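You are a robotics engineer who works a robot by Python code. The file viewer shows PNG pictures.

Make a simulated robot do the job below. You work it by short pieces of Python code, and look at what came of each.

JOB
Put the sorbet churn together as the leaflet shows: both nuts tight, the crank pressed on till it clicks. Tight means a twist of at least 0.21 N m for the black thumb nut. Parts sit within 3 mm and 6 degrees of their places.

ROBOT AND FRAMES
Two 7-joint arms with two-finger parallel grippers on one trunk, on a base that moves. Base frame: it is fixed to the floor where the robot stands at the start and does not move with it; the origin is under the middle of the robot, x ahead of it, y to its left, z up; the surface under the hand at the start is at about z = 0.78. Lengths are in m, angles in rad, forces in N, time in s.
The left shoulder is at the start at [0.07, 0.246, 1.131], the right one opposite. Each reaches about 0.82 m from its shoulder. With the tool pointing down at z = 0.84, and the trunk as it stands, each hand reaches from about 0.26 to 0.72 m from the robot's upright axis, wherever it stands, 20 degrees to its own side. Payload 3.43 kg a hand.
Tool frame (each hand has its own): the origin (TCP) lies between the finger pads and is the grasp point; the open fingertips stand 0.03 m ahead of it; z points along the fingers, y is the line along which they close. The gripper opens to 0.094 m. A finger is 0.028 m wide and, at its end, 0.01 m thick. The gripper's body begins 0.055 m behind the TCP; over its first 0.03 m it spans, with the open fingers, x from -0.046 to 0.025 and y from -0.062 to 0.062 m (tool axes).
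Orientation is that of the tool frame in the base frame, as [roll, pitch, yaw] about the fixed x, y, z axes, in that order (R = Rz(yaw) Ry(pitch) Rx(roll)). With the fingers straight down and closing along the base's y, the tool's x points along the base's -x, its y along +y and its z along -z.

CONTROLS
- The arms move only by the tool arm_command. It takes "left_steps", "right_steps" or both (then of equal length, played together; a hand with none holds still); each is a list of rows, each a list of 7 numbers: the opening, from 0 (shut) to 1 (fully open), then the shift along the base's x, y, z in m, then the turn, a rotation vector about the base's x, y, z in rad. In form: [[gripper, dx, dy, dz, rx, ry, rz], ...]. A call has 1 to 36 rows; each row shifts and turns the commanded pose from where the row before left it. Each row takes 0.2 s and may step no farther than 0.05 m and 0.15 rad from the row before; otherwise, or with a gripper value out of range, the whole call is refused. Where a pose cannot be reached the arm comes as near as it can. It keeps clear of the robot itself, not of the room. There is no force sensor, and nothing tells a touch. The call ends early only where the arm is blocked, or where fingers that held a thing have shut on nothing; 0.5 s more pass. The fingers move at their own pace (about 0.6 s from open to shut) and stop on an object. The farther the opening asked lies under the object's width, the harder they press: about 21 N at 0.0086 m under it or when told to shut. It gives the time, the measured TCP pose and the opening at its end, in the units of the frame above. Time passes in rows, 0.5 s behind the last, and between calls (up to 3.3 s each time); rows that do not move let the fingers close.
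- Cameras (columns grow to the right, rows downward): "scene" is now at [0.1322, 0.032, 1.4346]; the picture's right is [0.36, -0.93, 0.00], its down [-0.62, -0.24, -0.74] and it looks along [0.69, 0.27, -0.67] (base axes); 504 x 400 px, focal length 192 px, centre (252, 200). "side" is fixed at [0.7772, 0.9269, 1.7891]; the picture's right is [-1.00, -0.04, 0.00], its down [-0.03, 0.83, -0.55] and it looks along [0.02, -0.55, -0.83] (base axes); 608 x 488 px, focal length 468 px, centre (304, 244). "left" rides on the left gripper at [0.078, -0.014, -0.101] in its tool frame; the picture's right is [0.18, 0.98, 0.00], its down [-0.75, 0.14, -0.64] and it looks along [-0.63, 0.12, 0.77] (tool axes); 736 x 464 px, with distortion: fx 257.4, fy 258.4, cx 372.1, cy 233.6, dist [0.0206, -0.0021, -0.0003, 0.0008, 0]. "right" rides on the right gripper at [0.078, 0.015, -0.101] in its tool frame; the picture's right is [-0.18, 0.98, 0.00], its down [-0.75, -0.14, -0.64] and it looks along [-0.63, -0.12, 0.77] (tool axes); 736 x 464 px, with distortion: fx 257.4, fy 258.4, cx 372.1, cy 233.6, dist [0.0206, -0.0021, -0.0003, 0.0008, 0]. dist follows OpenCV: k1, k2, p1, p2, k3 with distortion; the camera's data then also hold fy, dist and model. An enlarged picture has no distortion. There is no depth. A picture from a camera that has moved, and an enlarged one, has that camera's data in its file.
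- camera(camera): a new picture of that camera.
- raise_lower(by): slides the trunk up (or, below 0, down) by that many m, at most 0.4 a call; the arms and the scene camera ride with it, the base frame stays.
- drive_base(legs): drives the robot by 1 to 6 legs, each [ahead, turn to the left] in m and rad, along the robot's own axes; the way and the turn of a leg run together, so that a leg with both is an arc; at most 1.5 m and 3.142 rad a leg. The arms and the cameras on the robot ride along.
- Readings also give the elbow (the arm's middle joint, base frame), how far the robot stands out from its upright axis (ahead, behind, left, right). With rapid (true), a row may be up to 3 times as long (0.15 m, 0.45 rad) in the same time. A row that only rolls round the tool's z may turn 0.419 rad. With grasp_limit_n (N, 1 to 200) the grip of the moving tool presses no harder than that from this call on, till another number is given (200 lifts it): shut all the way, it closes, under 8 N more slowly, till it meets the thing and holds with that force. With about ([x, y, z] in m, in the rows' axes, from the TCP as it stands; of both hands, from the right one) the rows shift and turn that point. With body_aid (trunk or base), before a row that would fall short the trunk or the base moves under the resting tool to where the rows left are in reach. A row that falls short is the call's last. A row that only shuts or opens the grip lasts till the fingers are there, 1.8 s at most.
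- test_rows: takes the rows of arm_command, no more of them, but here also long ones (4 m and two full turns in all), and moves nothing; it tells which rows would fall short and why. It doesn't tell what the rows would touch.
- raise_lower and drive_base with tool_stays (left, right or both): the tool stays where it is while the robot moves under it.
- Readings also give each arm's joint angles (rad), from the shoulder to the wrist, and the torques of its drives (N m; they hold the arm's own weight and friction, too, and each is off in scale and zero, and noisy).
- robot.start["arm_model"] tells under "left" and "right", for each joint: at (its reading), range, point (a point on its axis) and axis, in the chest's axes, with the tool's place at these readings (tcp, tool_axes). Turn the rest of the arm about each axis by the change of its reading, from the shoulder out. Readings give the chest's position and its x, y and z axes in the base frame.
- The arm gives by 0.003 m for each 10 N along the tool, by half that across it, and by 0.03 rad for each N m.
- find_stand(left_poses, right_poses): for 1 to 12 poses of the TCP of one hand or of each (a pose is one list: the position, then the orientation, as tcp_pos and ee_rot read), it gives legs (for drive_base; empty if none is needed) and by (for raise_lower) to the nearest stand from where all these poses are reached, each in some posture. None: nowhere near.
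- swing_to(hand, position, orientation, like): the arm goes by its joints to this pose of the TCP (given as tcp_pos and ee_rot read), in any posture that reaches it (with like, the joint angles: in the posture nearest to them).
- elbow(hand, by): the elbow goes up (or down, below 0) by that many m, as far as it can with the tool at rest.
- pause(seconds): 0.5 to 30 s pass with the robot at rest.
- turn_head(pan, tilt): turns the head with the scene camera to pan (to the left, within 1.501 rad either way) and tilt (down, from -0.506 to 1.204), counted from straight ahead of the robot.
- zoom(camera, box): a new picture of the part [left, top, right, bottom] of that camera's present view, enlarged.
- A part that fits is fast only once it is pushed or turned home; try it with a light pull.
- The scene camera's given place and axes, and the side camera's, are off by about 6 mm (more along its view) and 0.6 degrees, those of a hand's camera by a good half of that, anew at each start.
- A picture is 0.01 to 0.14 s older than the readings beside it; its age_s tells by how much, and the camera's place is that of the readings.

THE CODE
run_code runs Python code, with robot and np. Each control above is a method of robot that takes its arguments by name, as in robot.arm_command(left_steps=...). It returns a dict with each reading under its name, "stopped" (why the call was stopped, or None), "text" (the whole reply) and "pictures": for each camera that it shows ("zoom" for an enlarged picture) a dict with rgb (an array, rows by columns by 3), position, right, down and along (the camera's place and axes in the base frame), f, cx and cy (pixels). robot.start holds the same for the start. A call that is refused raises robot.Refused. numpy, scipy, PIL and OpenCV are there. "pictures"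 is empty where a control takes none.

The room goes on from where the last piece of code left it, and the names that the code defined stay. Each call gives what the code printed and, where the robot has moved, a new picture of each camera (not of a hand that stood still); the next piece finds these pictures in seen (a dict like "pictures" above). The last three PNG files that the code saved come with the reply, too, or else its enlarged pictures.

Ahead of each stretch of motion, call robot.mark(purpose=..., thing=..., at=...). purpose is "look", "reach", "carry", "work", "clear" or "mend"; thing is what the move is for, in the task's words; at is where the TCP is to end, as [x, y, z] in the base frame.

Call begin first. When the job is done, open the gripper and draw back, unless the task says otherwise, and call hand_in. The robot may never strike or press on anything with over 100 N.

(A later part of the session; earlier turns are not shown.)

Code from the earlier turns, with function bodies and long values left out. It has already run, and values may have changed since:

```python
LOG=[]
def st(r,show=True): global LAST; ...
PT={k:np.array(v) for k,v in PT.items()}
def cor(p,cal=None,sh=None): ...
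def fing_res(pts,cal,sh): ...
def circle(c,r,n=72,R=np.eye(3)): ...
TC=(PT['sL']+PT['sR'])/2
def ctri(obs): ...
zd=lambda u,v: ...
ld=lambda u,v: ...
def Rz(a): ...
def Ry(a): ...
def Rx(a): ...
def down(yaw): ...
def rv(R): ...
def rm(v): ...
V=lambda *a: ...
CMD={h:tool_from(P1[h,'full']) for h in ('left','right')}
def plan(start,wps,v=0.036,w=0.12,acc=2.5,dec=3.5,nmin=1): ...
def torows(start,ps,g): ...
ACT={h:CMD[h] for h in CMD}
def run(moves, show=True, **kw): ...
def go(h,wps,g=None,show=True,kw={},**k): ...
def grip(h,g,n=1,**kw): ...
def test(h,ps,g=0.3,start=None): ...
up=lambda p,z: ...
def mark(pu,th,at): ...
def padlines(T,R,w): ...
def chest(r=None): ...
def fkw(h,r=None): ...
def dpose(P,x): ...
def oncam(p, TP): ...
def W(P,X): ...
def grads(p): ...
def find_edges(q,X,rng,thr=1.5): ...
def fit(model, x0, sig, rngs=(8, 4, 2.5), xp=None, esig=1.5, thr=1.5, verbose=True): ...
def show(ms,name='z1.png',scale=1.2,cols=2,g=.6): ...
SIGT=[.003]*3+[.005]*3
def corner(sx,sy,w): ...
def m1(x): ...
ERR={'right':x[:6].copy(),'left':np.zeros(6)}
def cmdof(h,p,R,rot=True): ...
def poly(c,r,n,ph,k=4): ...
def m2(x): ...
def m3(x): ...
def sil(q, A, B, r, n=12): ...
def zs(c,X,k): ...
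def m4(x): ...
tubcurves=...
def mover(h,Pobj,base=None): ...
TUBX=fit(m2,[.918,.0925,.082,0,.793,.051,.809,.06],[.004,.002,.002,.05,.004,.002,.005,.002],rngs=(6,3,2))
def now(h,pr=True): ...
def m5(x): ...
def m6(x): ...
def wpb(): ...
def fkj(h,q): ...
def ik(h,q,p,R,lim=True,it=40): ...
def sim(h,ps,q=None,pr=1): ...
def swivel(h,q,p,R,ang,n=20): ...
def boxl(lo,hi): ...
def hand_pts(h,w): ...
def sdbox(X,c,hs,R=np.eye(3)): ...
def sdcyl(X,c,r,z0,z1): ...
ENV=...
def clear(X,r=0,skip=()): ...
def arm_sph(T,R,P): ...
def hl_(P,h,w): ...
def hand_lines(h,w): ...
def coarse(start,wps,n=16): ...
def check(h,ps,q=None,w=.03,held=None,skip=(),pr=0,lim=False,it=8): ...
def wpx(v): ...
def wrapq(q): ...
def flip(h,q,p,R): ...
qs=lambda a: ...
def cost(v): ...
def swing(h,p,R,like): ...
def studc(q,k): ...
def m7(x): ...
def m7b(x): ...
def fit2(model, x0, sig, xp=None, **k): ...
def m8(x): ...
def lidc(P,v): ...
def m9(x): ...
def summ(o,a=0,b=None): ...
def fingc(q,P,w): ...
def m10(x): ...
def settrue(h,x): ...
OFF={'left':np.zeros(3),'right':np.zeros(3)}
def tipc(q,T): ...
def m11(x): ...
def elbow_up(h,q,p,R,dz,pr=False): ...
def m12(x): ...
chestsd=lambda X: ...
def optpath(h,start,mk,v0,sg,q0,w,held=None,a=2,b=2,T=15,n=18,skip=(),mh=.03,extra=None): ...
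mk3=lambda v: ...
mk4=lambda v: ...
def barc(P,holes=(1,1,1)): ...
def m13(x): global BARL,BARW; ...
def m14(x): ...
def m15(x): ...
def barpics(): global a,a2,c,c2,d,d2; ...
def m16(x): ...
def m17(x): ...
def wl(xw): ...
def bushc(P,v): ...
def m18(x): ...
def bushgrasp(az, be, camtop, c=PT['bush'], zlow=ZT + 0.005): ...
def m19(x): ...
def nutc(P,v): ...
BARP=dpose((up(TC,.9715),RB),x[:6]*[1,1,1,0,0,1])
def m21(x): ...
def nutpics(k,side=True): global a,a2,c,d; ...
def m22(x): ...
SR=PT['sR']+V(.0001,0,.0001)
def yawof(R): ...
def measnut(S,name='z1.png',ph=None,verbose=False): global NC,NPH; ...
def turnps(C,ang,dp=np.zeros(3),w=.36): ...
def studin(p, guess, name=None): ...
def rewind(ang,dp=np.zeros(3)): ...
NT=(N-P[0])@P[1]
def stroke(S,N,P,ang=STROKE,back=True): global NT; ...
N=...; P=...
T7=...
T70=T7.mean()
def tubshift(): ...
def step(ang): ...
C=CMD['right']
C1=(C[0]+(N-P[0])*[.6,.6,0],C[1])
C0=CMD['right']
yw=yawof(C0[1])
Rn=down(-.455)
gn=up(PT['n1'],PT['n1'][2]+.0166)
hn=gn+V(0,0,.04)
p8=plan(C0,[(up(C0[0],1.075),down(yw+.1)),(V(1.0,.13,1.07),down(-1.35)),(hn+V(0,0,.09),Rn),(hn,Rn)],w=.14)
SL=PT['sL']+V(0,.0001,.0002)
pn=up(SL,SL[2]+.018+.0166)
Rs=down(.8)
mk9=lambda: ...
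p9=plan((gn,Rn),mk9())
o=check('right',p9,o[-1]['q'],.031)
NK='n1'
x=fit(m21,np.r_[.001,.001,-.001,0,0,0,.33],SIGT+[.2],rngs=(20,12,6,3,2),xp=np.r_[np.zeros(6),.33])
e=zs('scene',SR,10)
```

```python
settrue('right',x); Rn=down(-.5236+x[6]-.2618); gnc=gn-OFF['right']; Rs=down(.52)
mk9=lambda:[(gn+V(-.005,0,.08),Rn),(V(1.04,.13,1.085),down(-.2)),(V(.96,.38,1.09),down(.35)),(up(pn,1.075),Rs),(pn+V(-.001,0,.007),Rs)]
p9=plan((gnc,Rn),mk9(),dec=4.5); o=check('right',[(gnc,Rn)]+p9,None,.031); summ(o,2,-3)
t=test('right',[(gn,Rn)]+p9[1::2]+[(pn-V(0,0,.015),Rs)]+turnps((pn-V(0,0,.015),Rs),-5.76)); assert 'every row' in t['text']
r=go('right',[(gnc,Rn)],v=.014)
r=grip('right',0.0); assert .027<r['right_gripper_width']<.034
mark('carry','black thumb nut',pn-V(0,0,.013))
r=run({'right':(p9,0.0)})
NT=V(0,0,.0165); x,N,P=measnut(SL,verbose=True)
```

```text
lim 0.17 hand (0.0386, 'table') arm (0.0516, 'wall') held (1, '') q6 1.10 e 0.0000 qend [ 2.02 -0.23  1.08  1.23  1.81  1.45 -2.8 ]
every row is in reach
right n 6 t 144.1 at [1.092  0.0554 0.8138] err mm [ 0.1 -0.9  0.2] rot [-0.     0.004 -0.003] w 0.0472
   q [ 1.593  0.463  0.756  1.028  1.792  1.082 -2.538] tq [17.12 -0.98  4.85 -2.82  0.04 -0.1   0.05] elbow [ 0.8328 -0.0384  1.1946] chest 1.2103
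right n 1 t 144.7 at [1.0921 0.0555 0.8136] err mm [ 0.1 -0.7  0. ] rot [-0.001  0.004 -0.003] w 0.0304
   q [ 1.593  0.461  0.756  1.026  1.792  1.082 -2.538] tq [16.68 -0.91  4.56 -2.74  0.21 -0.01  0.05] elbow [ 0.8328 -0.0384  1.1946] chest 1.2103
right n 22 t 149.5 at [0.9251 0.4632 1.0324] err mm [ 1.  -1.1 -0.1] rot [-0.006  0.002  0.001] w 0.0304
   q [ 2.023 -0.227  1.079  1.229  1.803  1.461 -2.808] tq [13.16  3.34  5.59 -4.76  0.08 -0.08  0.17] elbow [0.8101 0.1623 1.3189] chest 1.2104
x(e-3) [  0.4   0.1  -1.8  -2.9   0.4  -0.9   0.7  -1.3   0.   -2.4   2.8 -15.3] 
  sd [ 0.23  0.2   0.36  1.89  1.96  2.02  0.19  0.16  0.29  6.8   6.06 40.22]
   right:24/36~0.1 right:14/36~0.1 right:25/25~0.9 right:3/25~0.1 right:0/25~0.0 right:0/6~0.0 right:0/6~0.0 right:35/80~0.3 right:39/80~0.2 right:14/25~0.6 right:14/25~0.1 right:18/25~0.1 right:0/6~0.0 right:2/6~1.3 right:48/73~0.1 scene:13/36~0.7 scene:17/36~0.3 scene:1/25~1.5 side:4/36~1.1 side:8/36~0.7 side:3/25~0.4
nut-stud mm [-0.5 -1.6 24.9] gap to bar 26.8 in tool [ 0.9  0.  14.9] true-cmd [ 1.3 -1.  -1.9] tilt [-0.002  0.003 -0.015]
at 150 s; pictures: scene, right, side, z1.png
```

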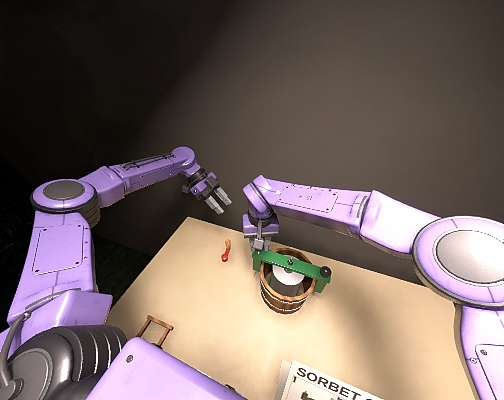

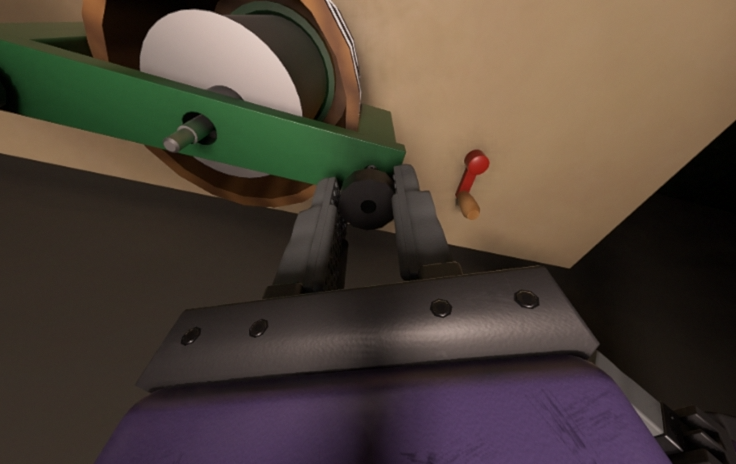

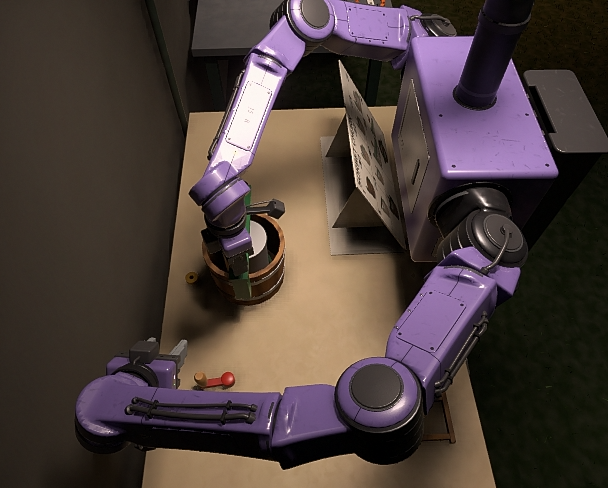

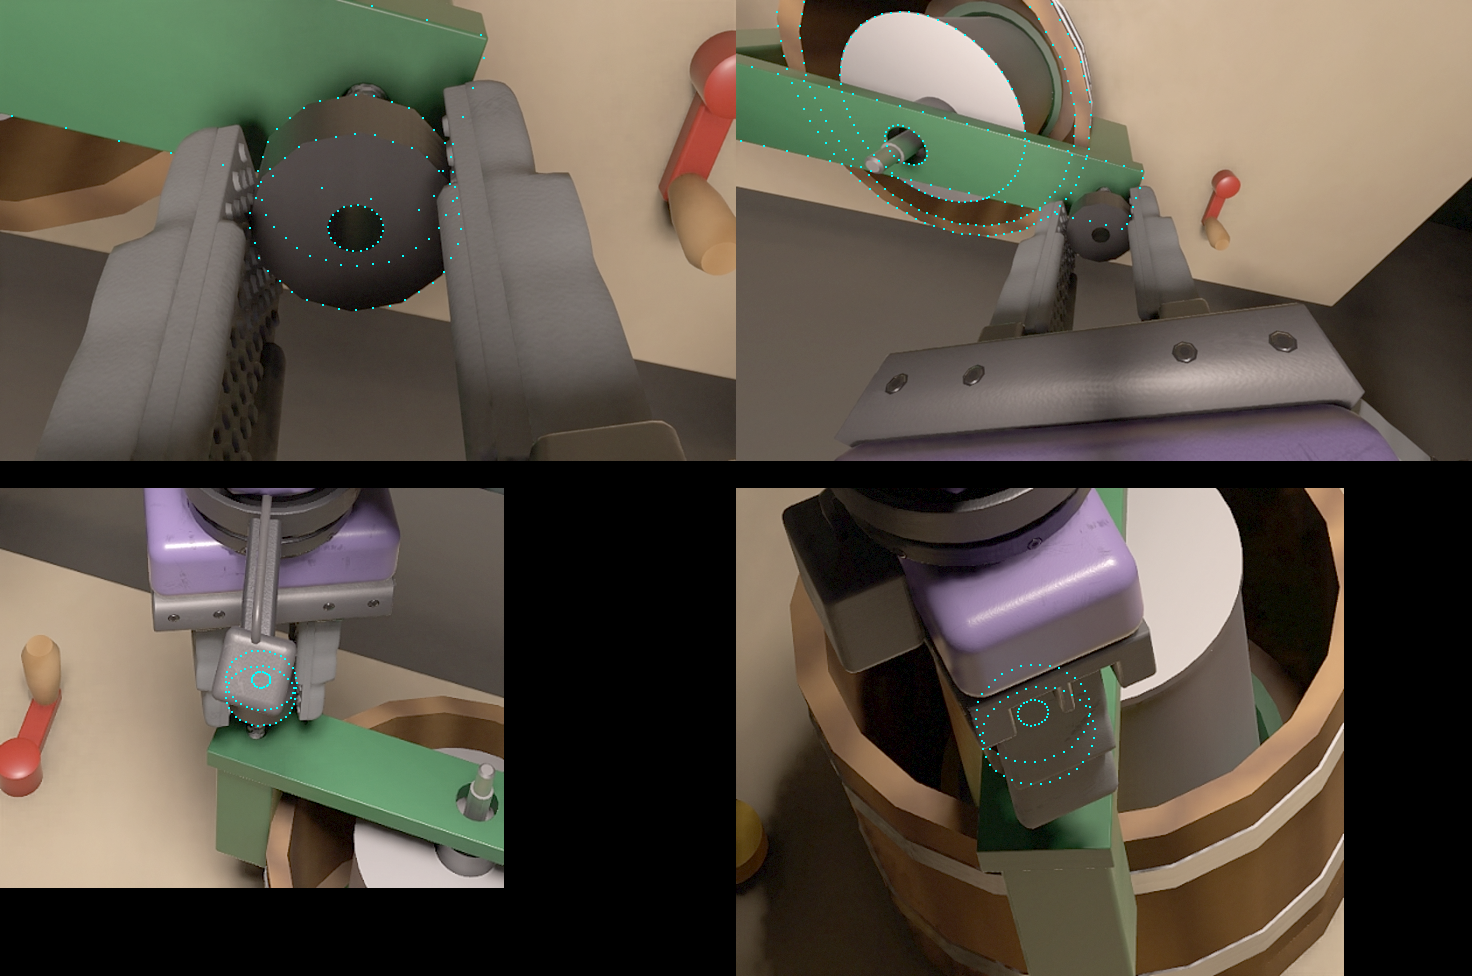

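```python
PITCH=.00125
NT=V(.0009,0,.0149)
x,N,P=measnut(SL)
print(SL, N, CMD['right'][0])
```

```text
nut-stud mm [-0.4 -1.5 24.9] gap to bar 26.8 in tool [ 0.8  0.  15. ] true-cmd [ 1.3 -1.  -1.8] tilt [-0.003  0.003  0.02 ]
[0.9251 0.4644 0.9909] [0.9247 0.4628 1.0158] [0.9241 0.4644 1.0325]
at 150 s; pictures: z1.png
```

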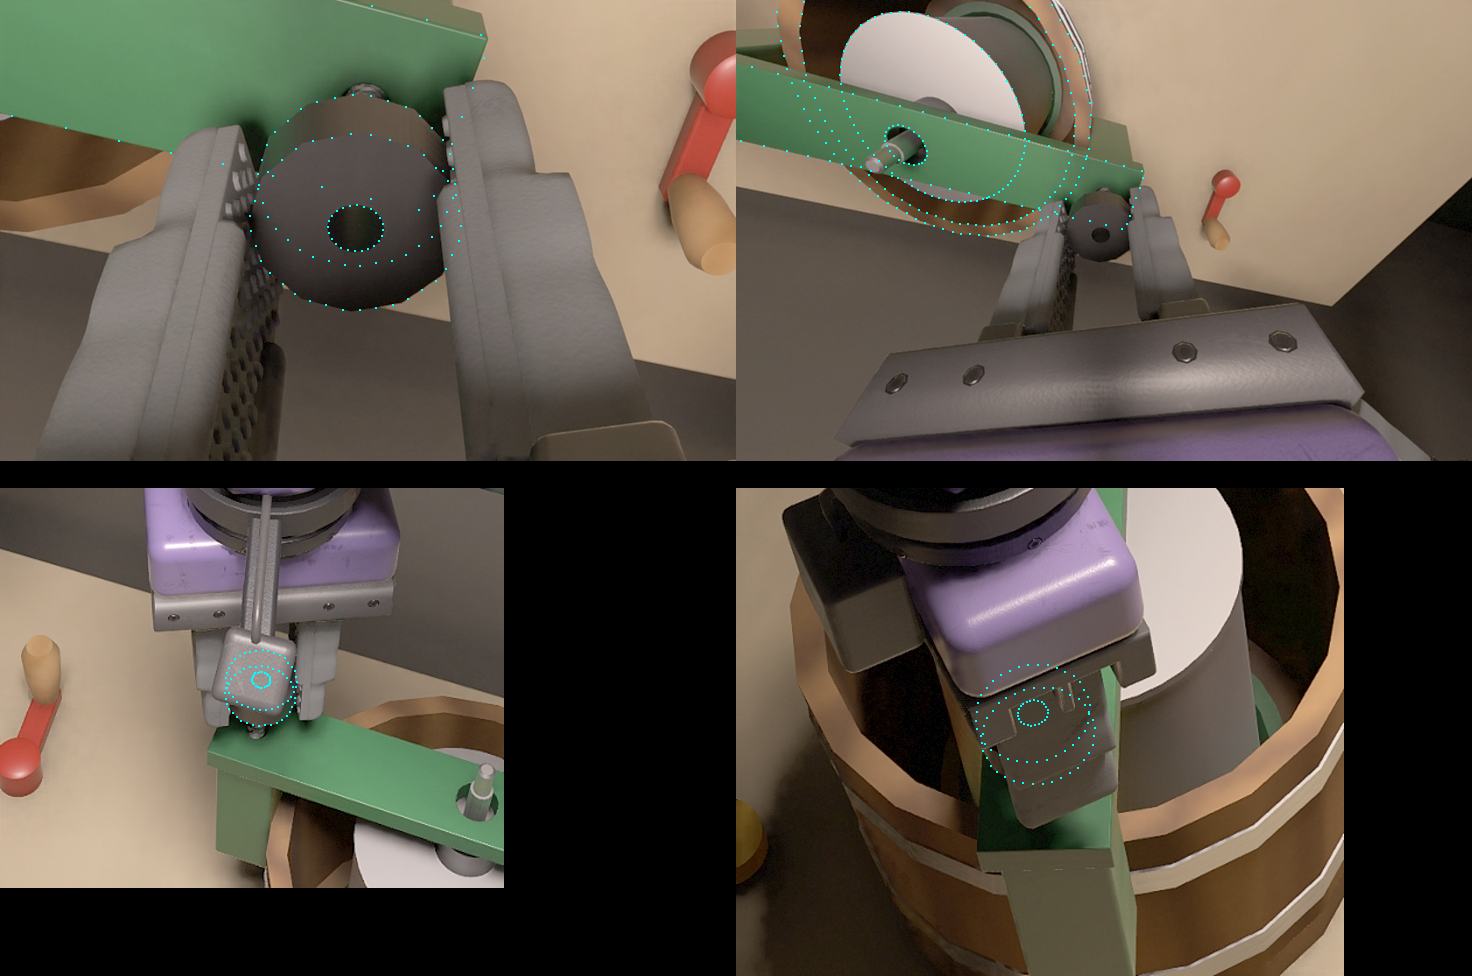

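```python
ERR['right']=x[:6].copy(); NT=(N-P[0])@P[1]; mv=mover('right',(N,np.eye(3)))
tq0=np.array(LAST['right_joint torques']); print(tq0)
mark('carry','second black thumb nut onto the left stud',mv(SL+V(0,0,.0048))[0])
r=run({'right':([mv(SL+V(0,0,.023)),mv(SL+V(0,0,.020)),mv(SL+V(0,0,.0175)),mv(SL+V(0,0,.016))],0.0)})
x,N,P=measnut(SL)
```

```text
[13.16  3.34  5.59 -4.76  0.08 -0.08  0.17]
right n 4 t 150.7 at [0.9249 0.4646 1.022 ] err mm [ 0.4 -1.3 -1.6] rot [-0.005 -0.    -0.   ] w 0.0304
   q [ 2.004 -0.237  1.072  1.218  1.796  1.447 -2.8  ] tq [13.17  3.44  5.13 -4.26  0.15 -0.04  0.06] elbow [0.8098 0.165  1.3135] chest 1.2104
nut-stud mm [-0.3  0.6 15.7] gap to bar 17.6 in tool [ 0.8 -0.  15. ] true-cmd [ 1.  -0.5 -2.1] tilt [-0.004  0.002 -0.012]
at 151 s; pictures: scene, right, side, z1.png
```

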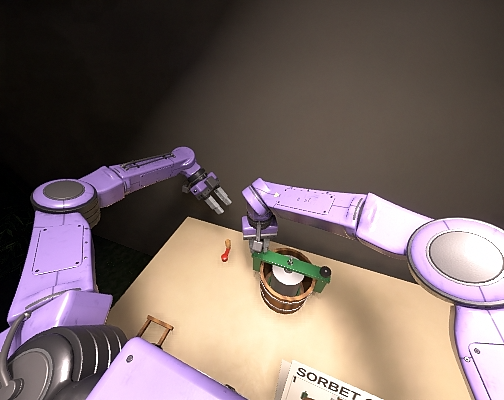

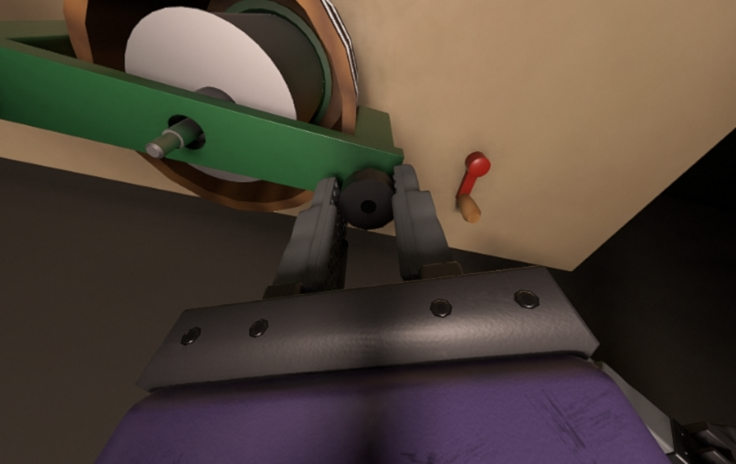

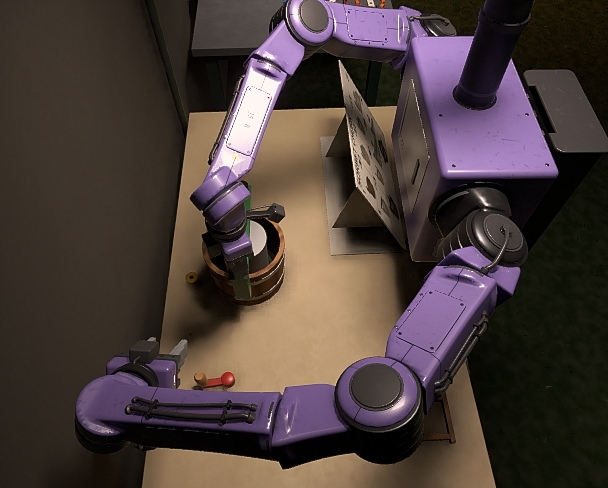

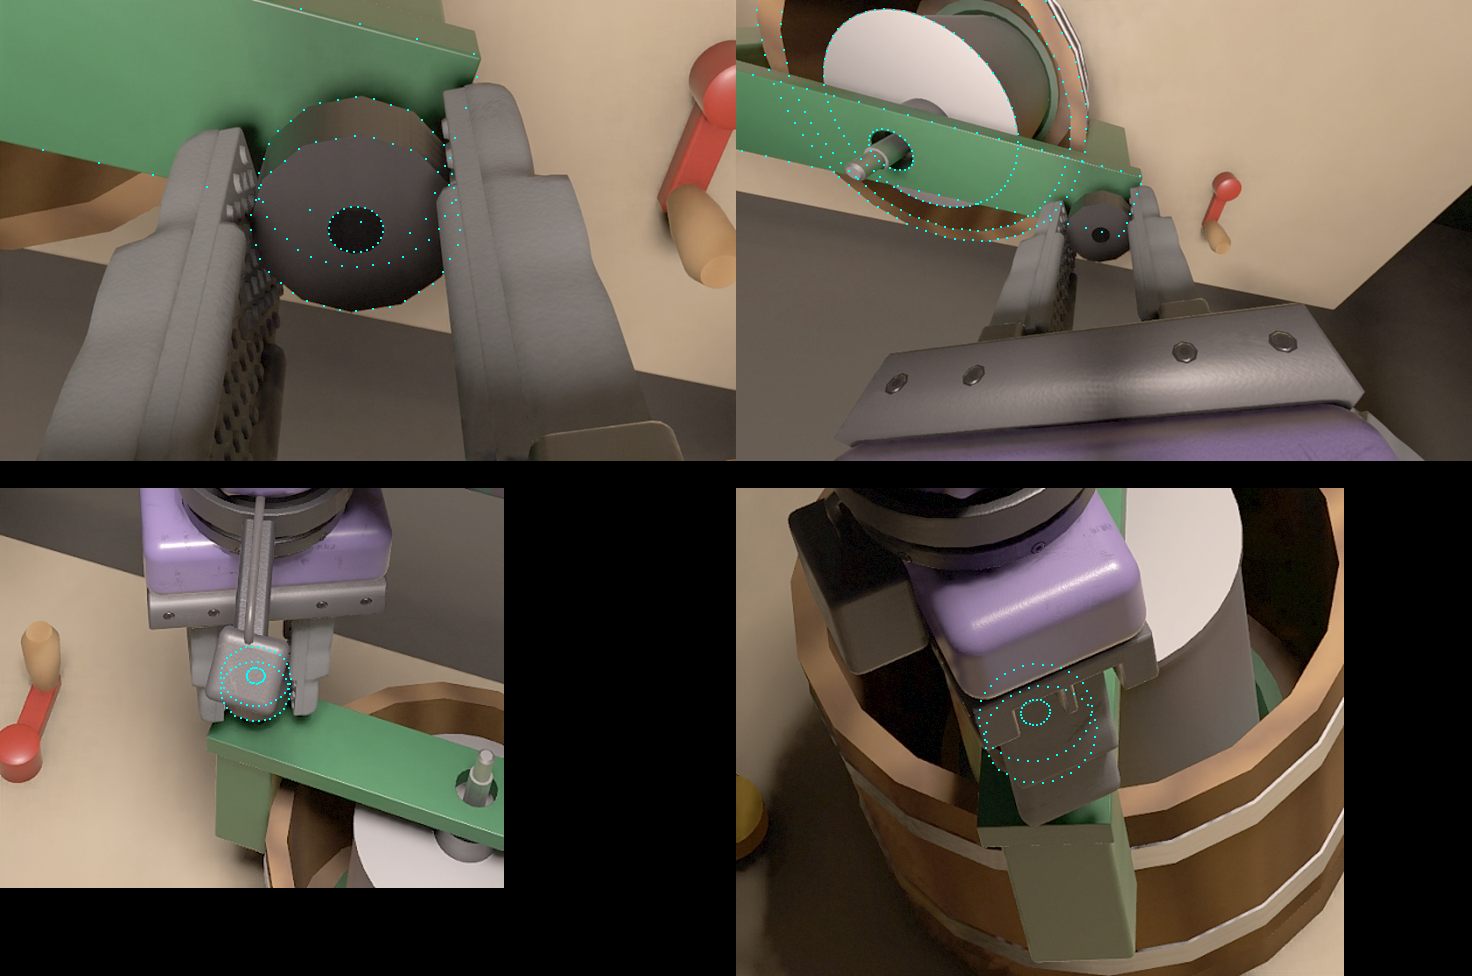

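```python
ERR['right']=x[:6].copy(); NT=(N-P[0])@P[1]; mv=mover('right',(N,np.eye(3)))
T=SL+(N-SL)*[.4,.4,0]
r=run({'right':([mv(T+V(0,0,z)) for z in (.013,.009,.006,.0045,.0037)],0.0)})
x,N,P=measnut(SL); ERR['right']=x[:6].copy(); NT=(N-P[0])@P[1]
e=zs('right',N,6); s=studin(e,SL[2]-N[2],'z2.png'); print('stud out %.2f mm phase %.3f'%(s[4]*1e3,s[3]))
print(test('right',turnps(CMD['right'],-5.76,V(0,0,-.00115))))
```

```text
right n 5 t 152.1 at [0.9249 0.465  1.0117] err mm [ 0.1 -0.6 -0. ] rot [-0.005  0.     0.001] w 0.0304
   q [ 1.986 -0.239  1.065  1.223  1.787  1.428 -2.784] tq [13.34  2.2   6.13 -4.14  0.46  0.09 -0.04] elbow [0.8107 0.1641 1.307 ] chest 1.2103
nut-stud mm [-0.4  0.4  5.7] gap to bar 7.6 in tool [ 0.7 -0.  15.2] true-cmd [ 0.6 -0.4  0.1] tilt [-0.003  0.     0.001]
stud out -4.98 mm phase -0.012
every row is in reach
{'stopped': None, 'text': 'every row is in reach', 'every row is in reach': '', 'pictures': {}}
at 152 s; pictures: scene, right, side, z1.png, z2.png
```

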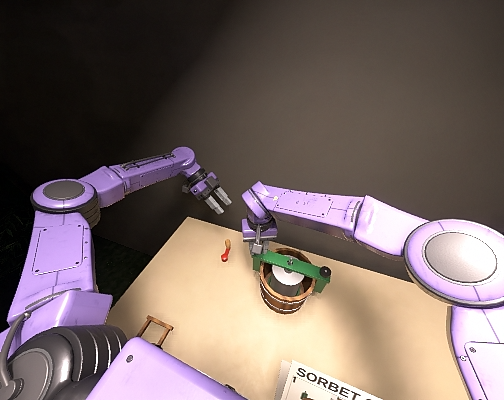

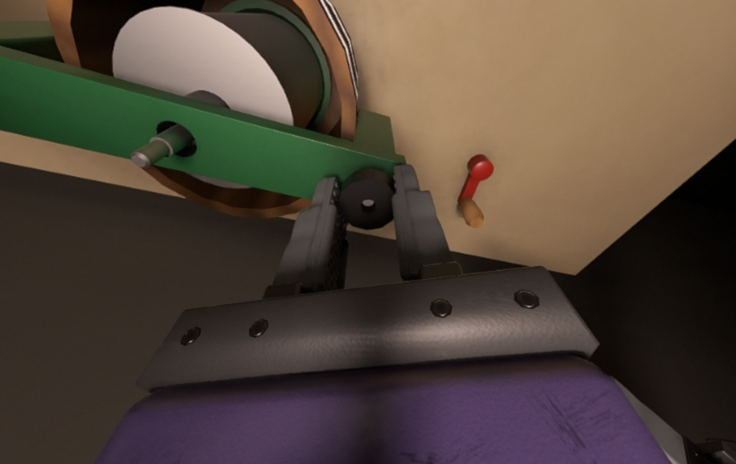

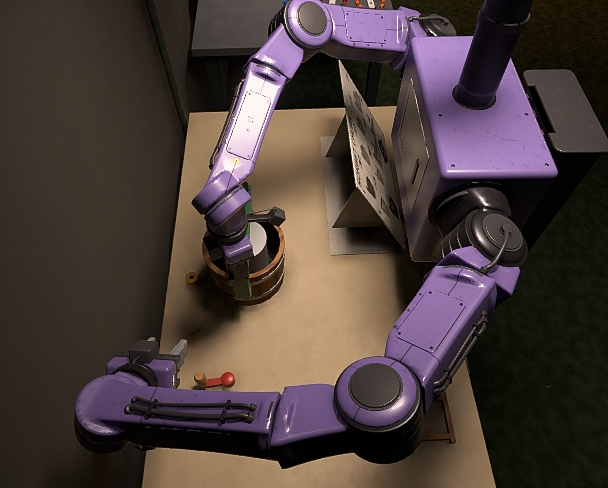

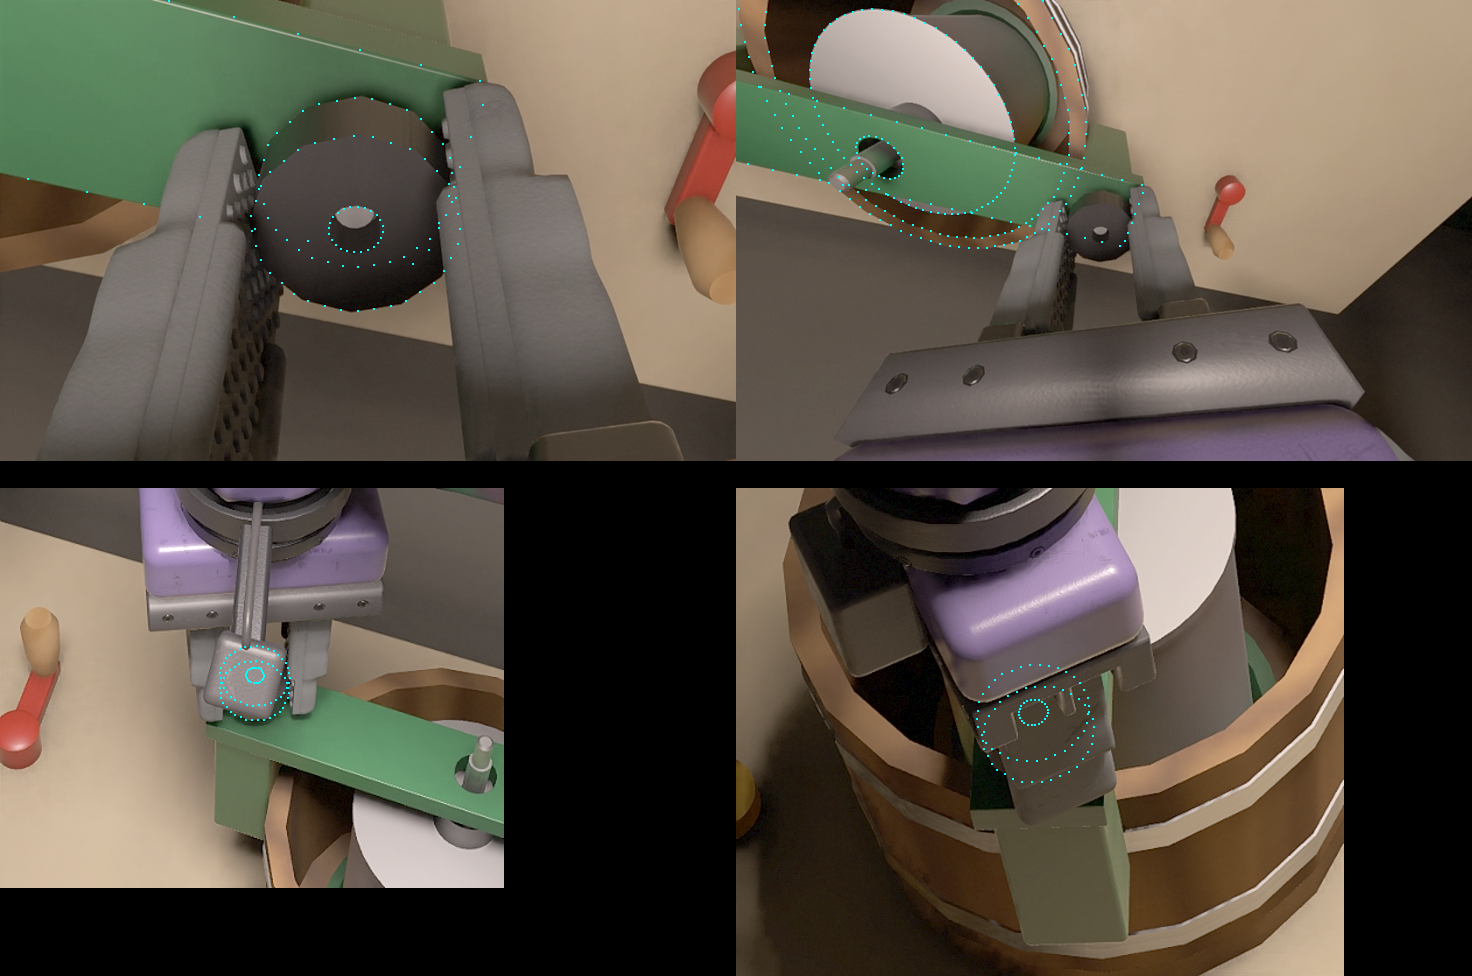

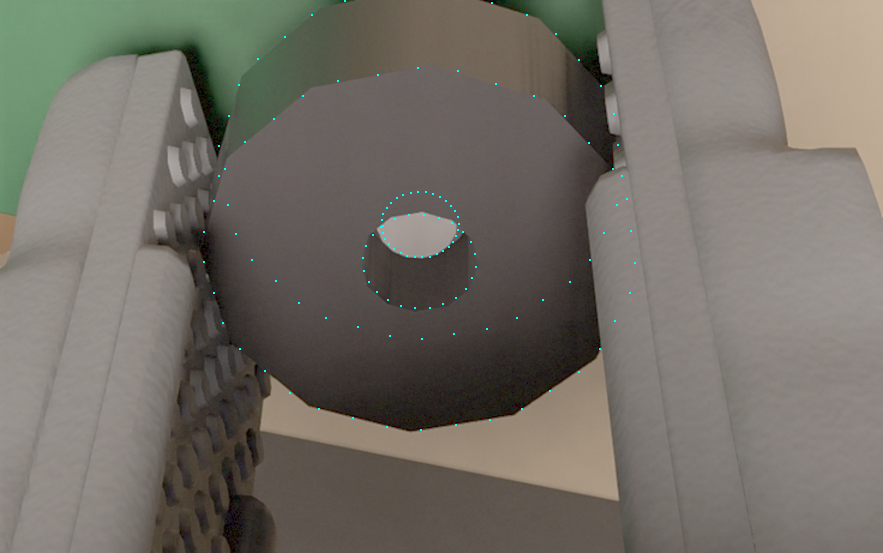

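```python
C=CMD['right']; ec=(N-P[0])*[.7,.7,0]
ps=[(p+ec-(R@C[1].T)@ec,R) for p,R in turnps(C,-5.76,V(0,0,-.0009))]
try:
    print(test('right',ps)['text'])
except Exception as e:
    print('refused',e); ps=turnps(C,-5.76,V(0,0,-.0009))
mark('work','second black thumb nut: screw it tight on the left stud',C[0]-V(0,0,.004))
r=run({'right':(ps,0.0)})
x,N,P=measnut(SL); ERR['right']=x[:6].copy(); NT=(N-P[0])@P[1]
e=zs('right',N,6); s=studin(e,SL[2]-N[2],'z2.png'); print('stud out %.2f mm phase %.3f'%(s[4]*1e3,s[3])); print(tubshift()*1e3)
```

```text
every row is in reach
every row is in reach
right n 18 t 156.1 at [0.9236 0.4653 1.0106] err mm [-0.9 -0.5 -0.1] rot [-0.003 -0.    -0.004] w 0.0304
   q [ 2.105 -0.321  0.911  1.216  2.065  1.312  2.927] tq [11.82  2.9   4.14 -5.19  0.07 -0.38  0.13] elbow [0.7915 0.1846 1.3291] chest 1.2085
nut-stud mm [-0.3  0.1  3.8] gap to bar 5.7 in tool [ 0.9  0.  14.9] true-cmd [ 0.8 -0.4 -1.2] tilt [-0.002 -0.    -0.044]
stud out -3.49 mm phase -0.012
[-0.1388  0.1512  2.0334]
at 156 s; pictures: scene, right, side, z1.png, z2.png
```

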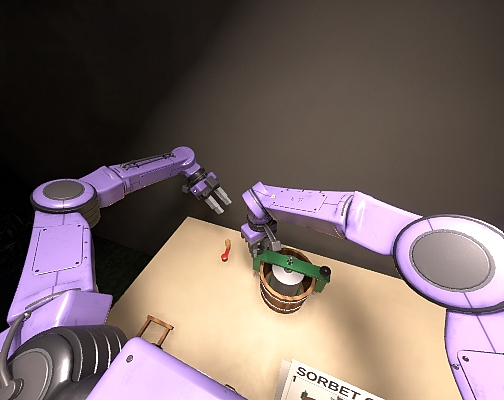

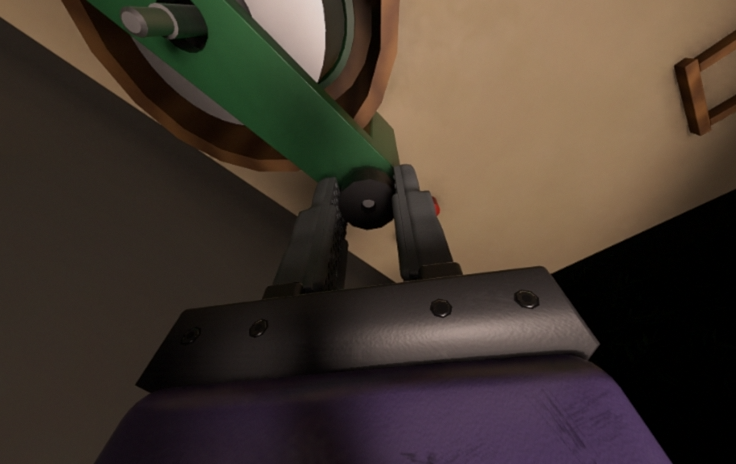

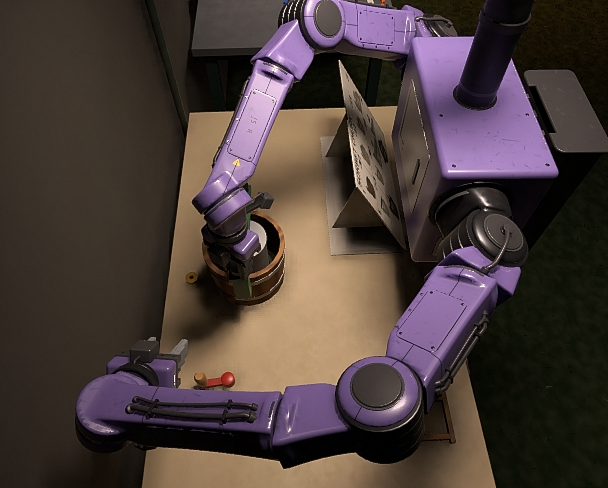

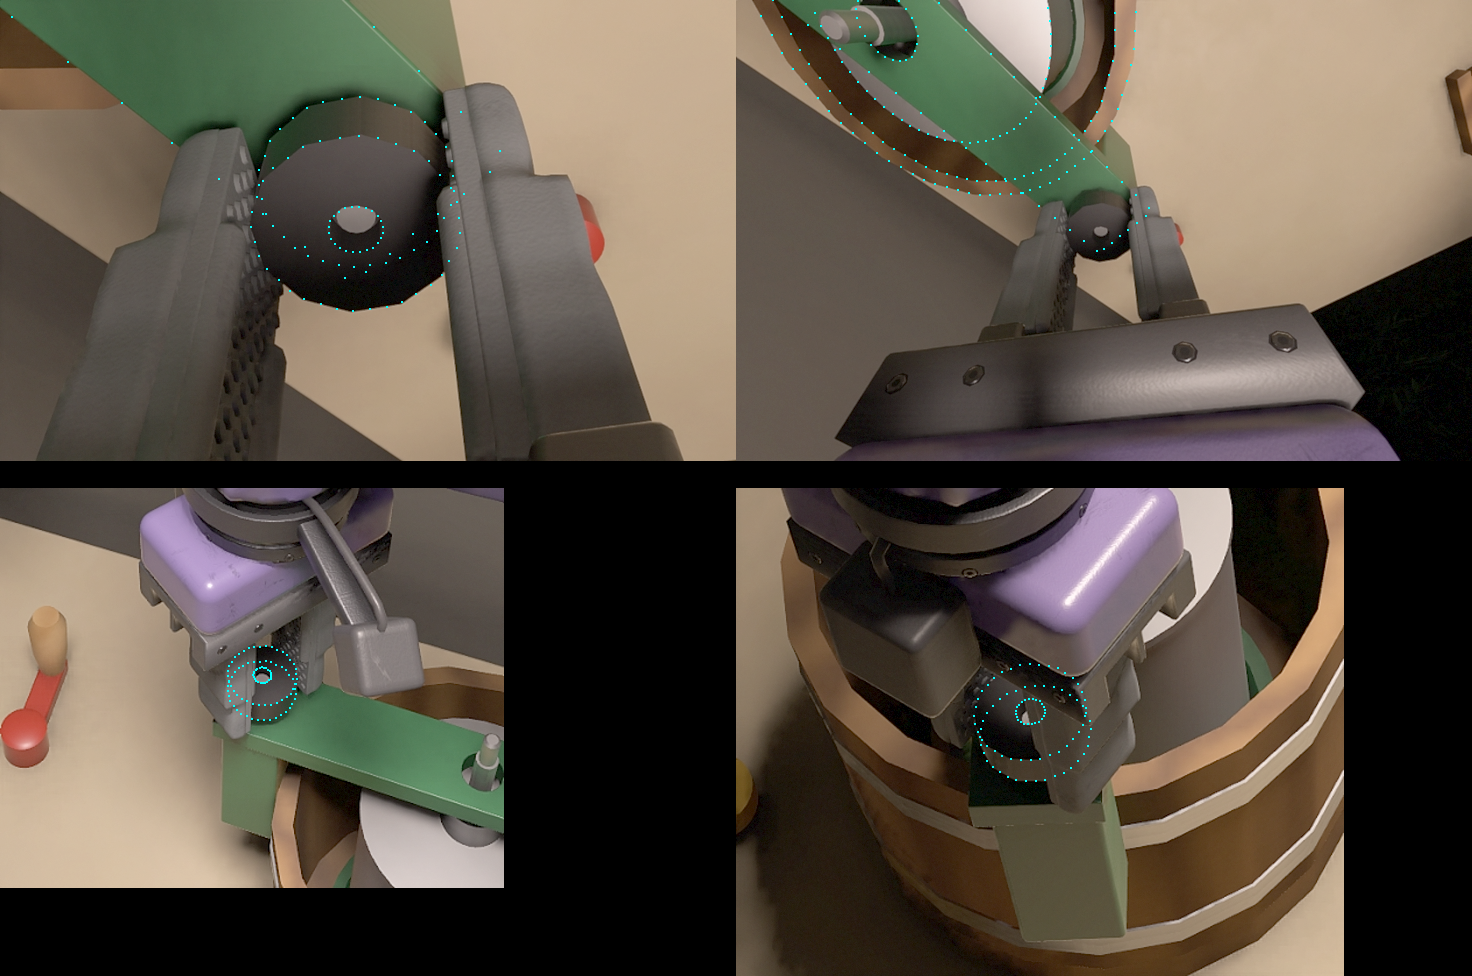

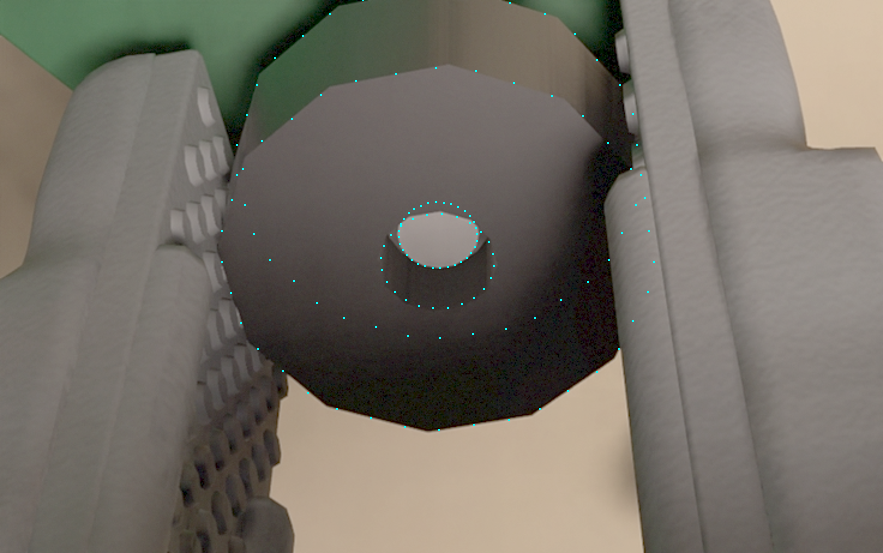

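```python
r=rewind(5.76,V(0,0,.001))
x,N,P=measnut(SL); ERR['right']=x[:6].copy(); NT=(N-P[0])@P[1]
e=zs('right',N,6); s=studin(e,SL[2]-N[2],'z2.png'); print('stud out %.2f mm phase %.3f'%(s[4]*1e3,s[3]))
for k in range(2):
    assert np.linalg.norm((N-SL)[:2])<.0015 and abs(s[3])<.15 and LAST['right_joint angles'][6]<-2.6
    o,t7=stroke(SL,N,P,5.76); print('t7',t7)
    if o is None: break
    x,N,P,s=o
print(tubshift()*1e3)
```

```text
right n 17 t 160.3 at [0.9244 0.4659 1.0106] err mm [-0.1  0.1 -1.2] rot [ 0.001 -0.002 -0.001] w 0.042
   q [ 1.925 -0.206  1.134  1.227  1.667  1.478 -2.77 ] tq [13.41  2.62  5.76 -3.49  0.17 -0.05  0.  ] elbow [0.8227 0.1596 1.2951] chest 1.2093
nut-stud mm [-0.3  0.1  3.8] gap to bar 5.8 in tool [ 0.9 -0.6 15.2] true-cmd [ 0.8 -0.3 -1.9] tilt [ 0.003  0.002 -0.031]
stud out -3.45 mm phase 0.019
right n 20 t 164.9 at [0.9245 0.4657 1.0106] err mm [ 0.3  0.6 -1.2] rot [ 0.004 -0.001  0.   ] w 0.0301
   q [ 2.096 -0.307  0.925  1.229  2.042  1.307  2.937] tq [13.11  4.91  3.62 -5.2   0.   -0.03  0.09] elbow [0.7941 0.1825 1.3291] chest 1.2106
right n 17 t 169.1 at [0.9242 0.4638 1.0096] err mm [ 0.  -1.3 -2.2] rot [ 0.003 -0.     0.001] w 0.0425
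   q [ 1.906 -0.194  1.155  1.236  1.63   1.491 -2.763] tq [12.81  2.46  6.17 -3.56  0.23  0.03  0.01] elbow [0.8219 0.1583 1.2917] chest 1.2106
nut-stud mm [-0.3  0.1  2.7] gap to bar 4.7 in tool [-0.7  0.3 15.5] true-cmd [ 0.2 -1.3 -2.6] tilt [0.002 0.004 0.027]
stud out -2.28 mm phase 0.004
t7 0.09
right n 20 t 173.7 at [0.9249 0.4647 1.0087] err mm [ 0.4 -0.9 -2.8] rot [ 0.001  0.001 -0.007] w 0.0305
   q [ 2.093 -0.307  0.929  1.227  2.033  1.312  2.946] tq [12.91  3.51  5.48 -5.23  0.46 -0.36  0.13] elbow [0.7918 0.1816 1.3274] chest 1.2091
right n 17 t 177.9 at [0.9242 0.4655 1.0097] err mm [-0.2 -0.1 -1.8] rot [-0.002 -0.005 -0.003] w 0.0424
   q [ 1.906 -0.206  1.152  1.223  1.63   1.496 -2.763] tq [14.01  1.42  5.73 -3.86  0.22  0.02 -0.01] elbow [0.8206 0.1581 1.2903] chest 1.2102
nut-stud mm [-0.2  0.1  1.5] gap to bar 3.5 in tool [ 0.1 -1.6 15.8] true-cmd [-0.2  0.4 -3.3] tilt [ 0.002  0.004 -0.027]
stud out -1.21 mm phase -0.040
t7 0.13
[-0.1313  0.1762  1.8432]
at 178 s; pictures: scene, right, side, z1.png, z2.png
```

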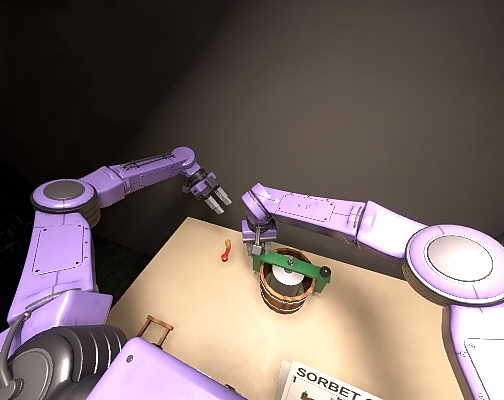

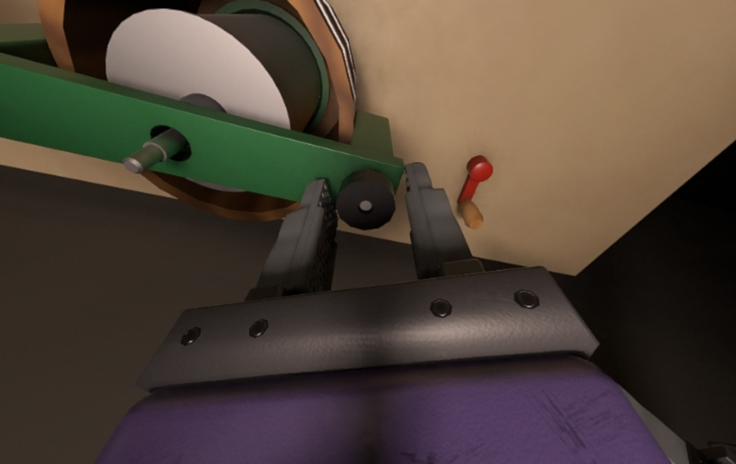

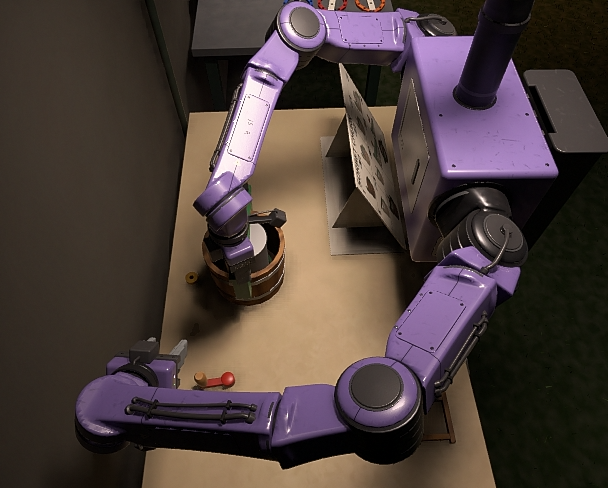

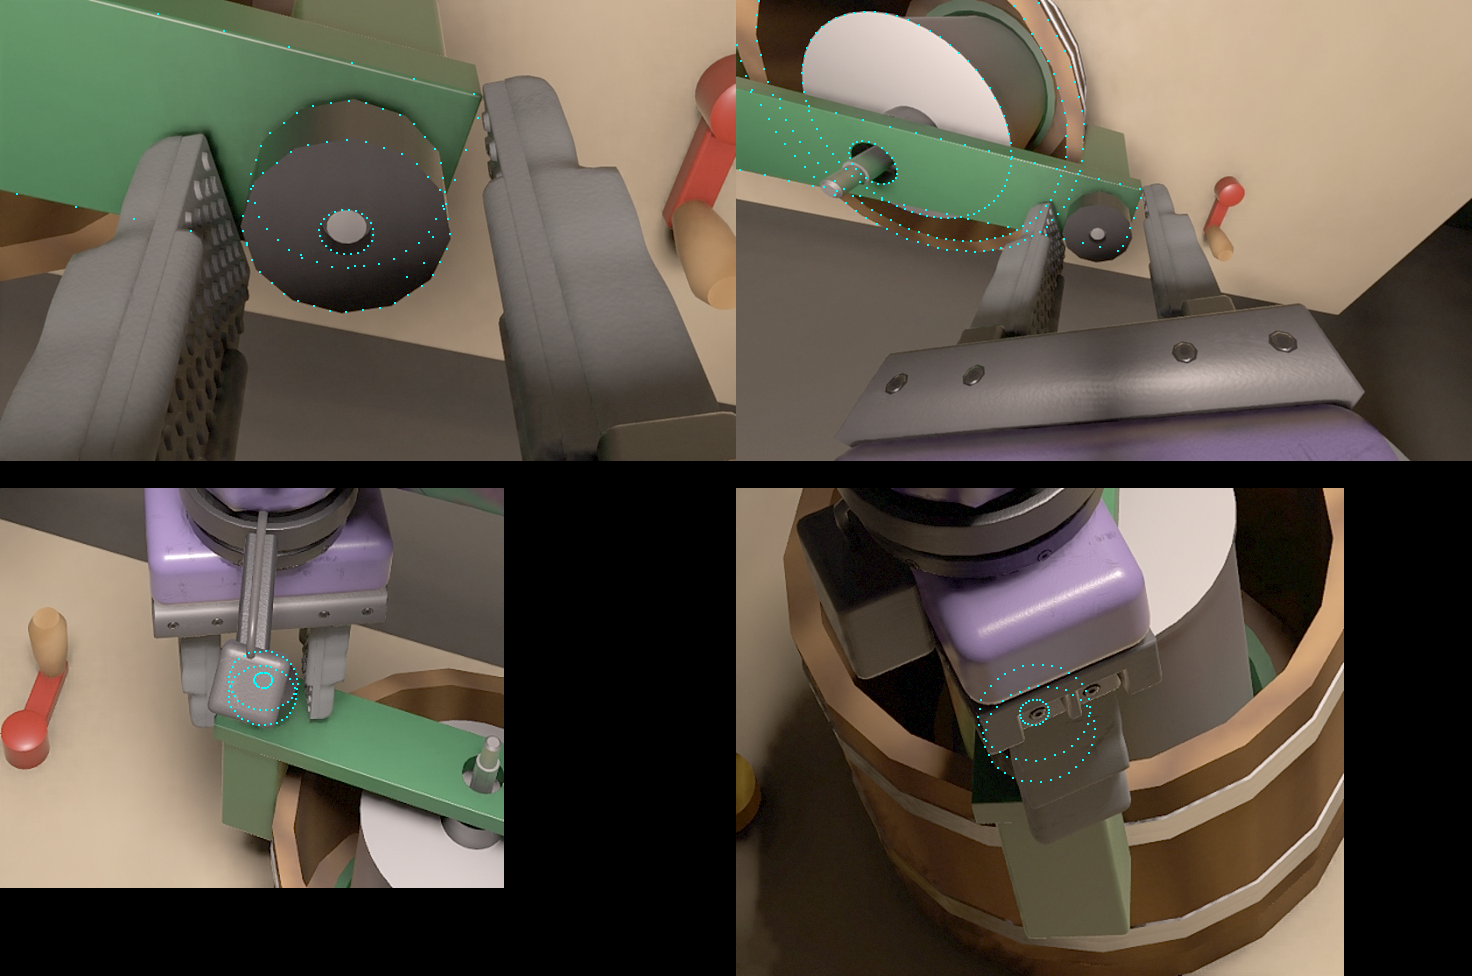

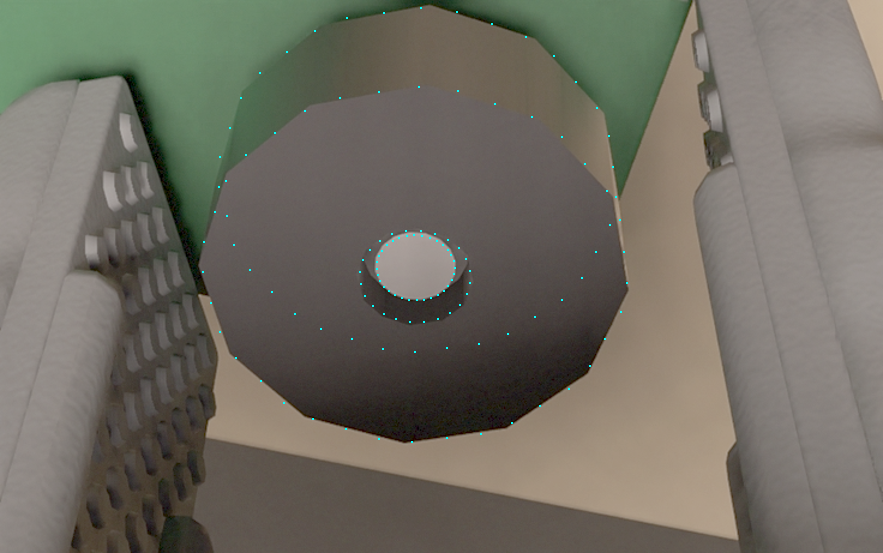

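```python
o,t7=stroke(SL,N,P,4.712); print('t7',t7)
if o is not None: x,N,P,s=o
print(tubshift()*1e3)
```

```text
right n 17 t 181.9 at [0.9231 0.4663 1.0085] err mm [-1.8  1.7 -2.8] rot [ 0.003 -0.002 -0.007] w 0.0304
   q [ 2.033 -0.26   1.005  1.239  1.892  1.356  1.937] tq [13.06  3.92  4.38 -5.45 -0.11  0.1   0.14] elbow [0.8077 0.1702 1.3159] chest 1.2091
right n 14 t 185.5 at [0.926  0.4656 1.009 ] err mm [ 1.2  1.  -2.3] rot [ 0.001 -0.002 -0.001] w 0.0425
   q [ 1.916 -0.204  1.14   1.225  1.655  1.484 -2.77 ] tq [13.54  1.91  5.81 -4.47  0.23  0.06  0.04] elbow [0.8178 0.1549 1.291 ] chest 1.209
nut-stud mm [-0.3  0.1  0.7] gap to bar 2.7 in tool [ 0.9  0.4 16.9] true-cmd [ 1.  -0.1 -2.8] tilt [0.002 0.003 0.014]
stud out -0.25 mm phase -0.035
t7 0.14
[-0.1334  0.1957  2.385 ]
at 186 s; pictures: scene, side, z1.png, z2.png
```

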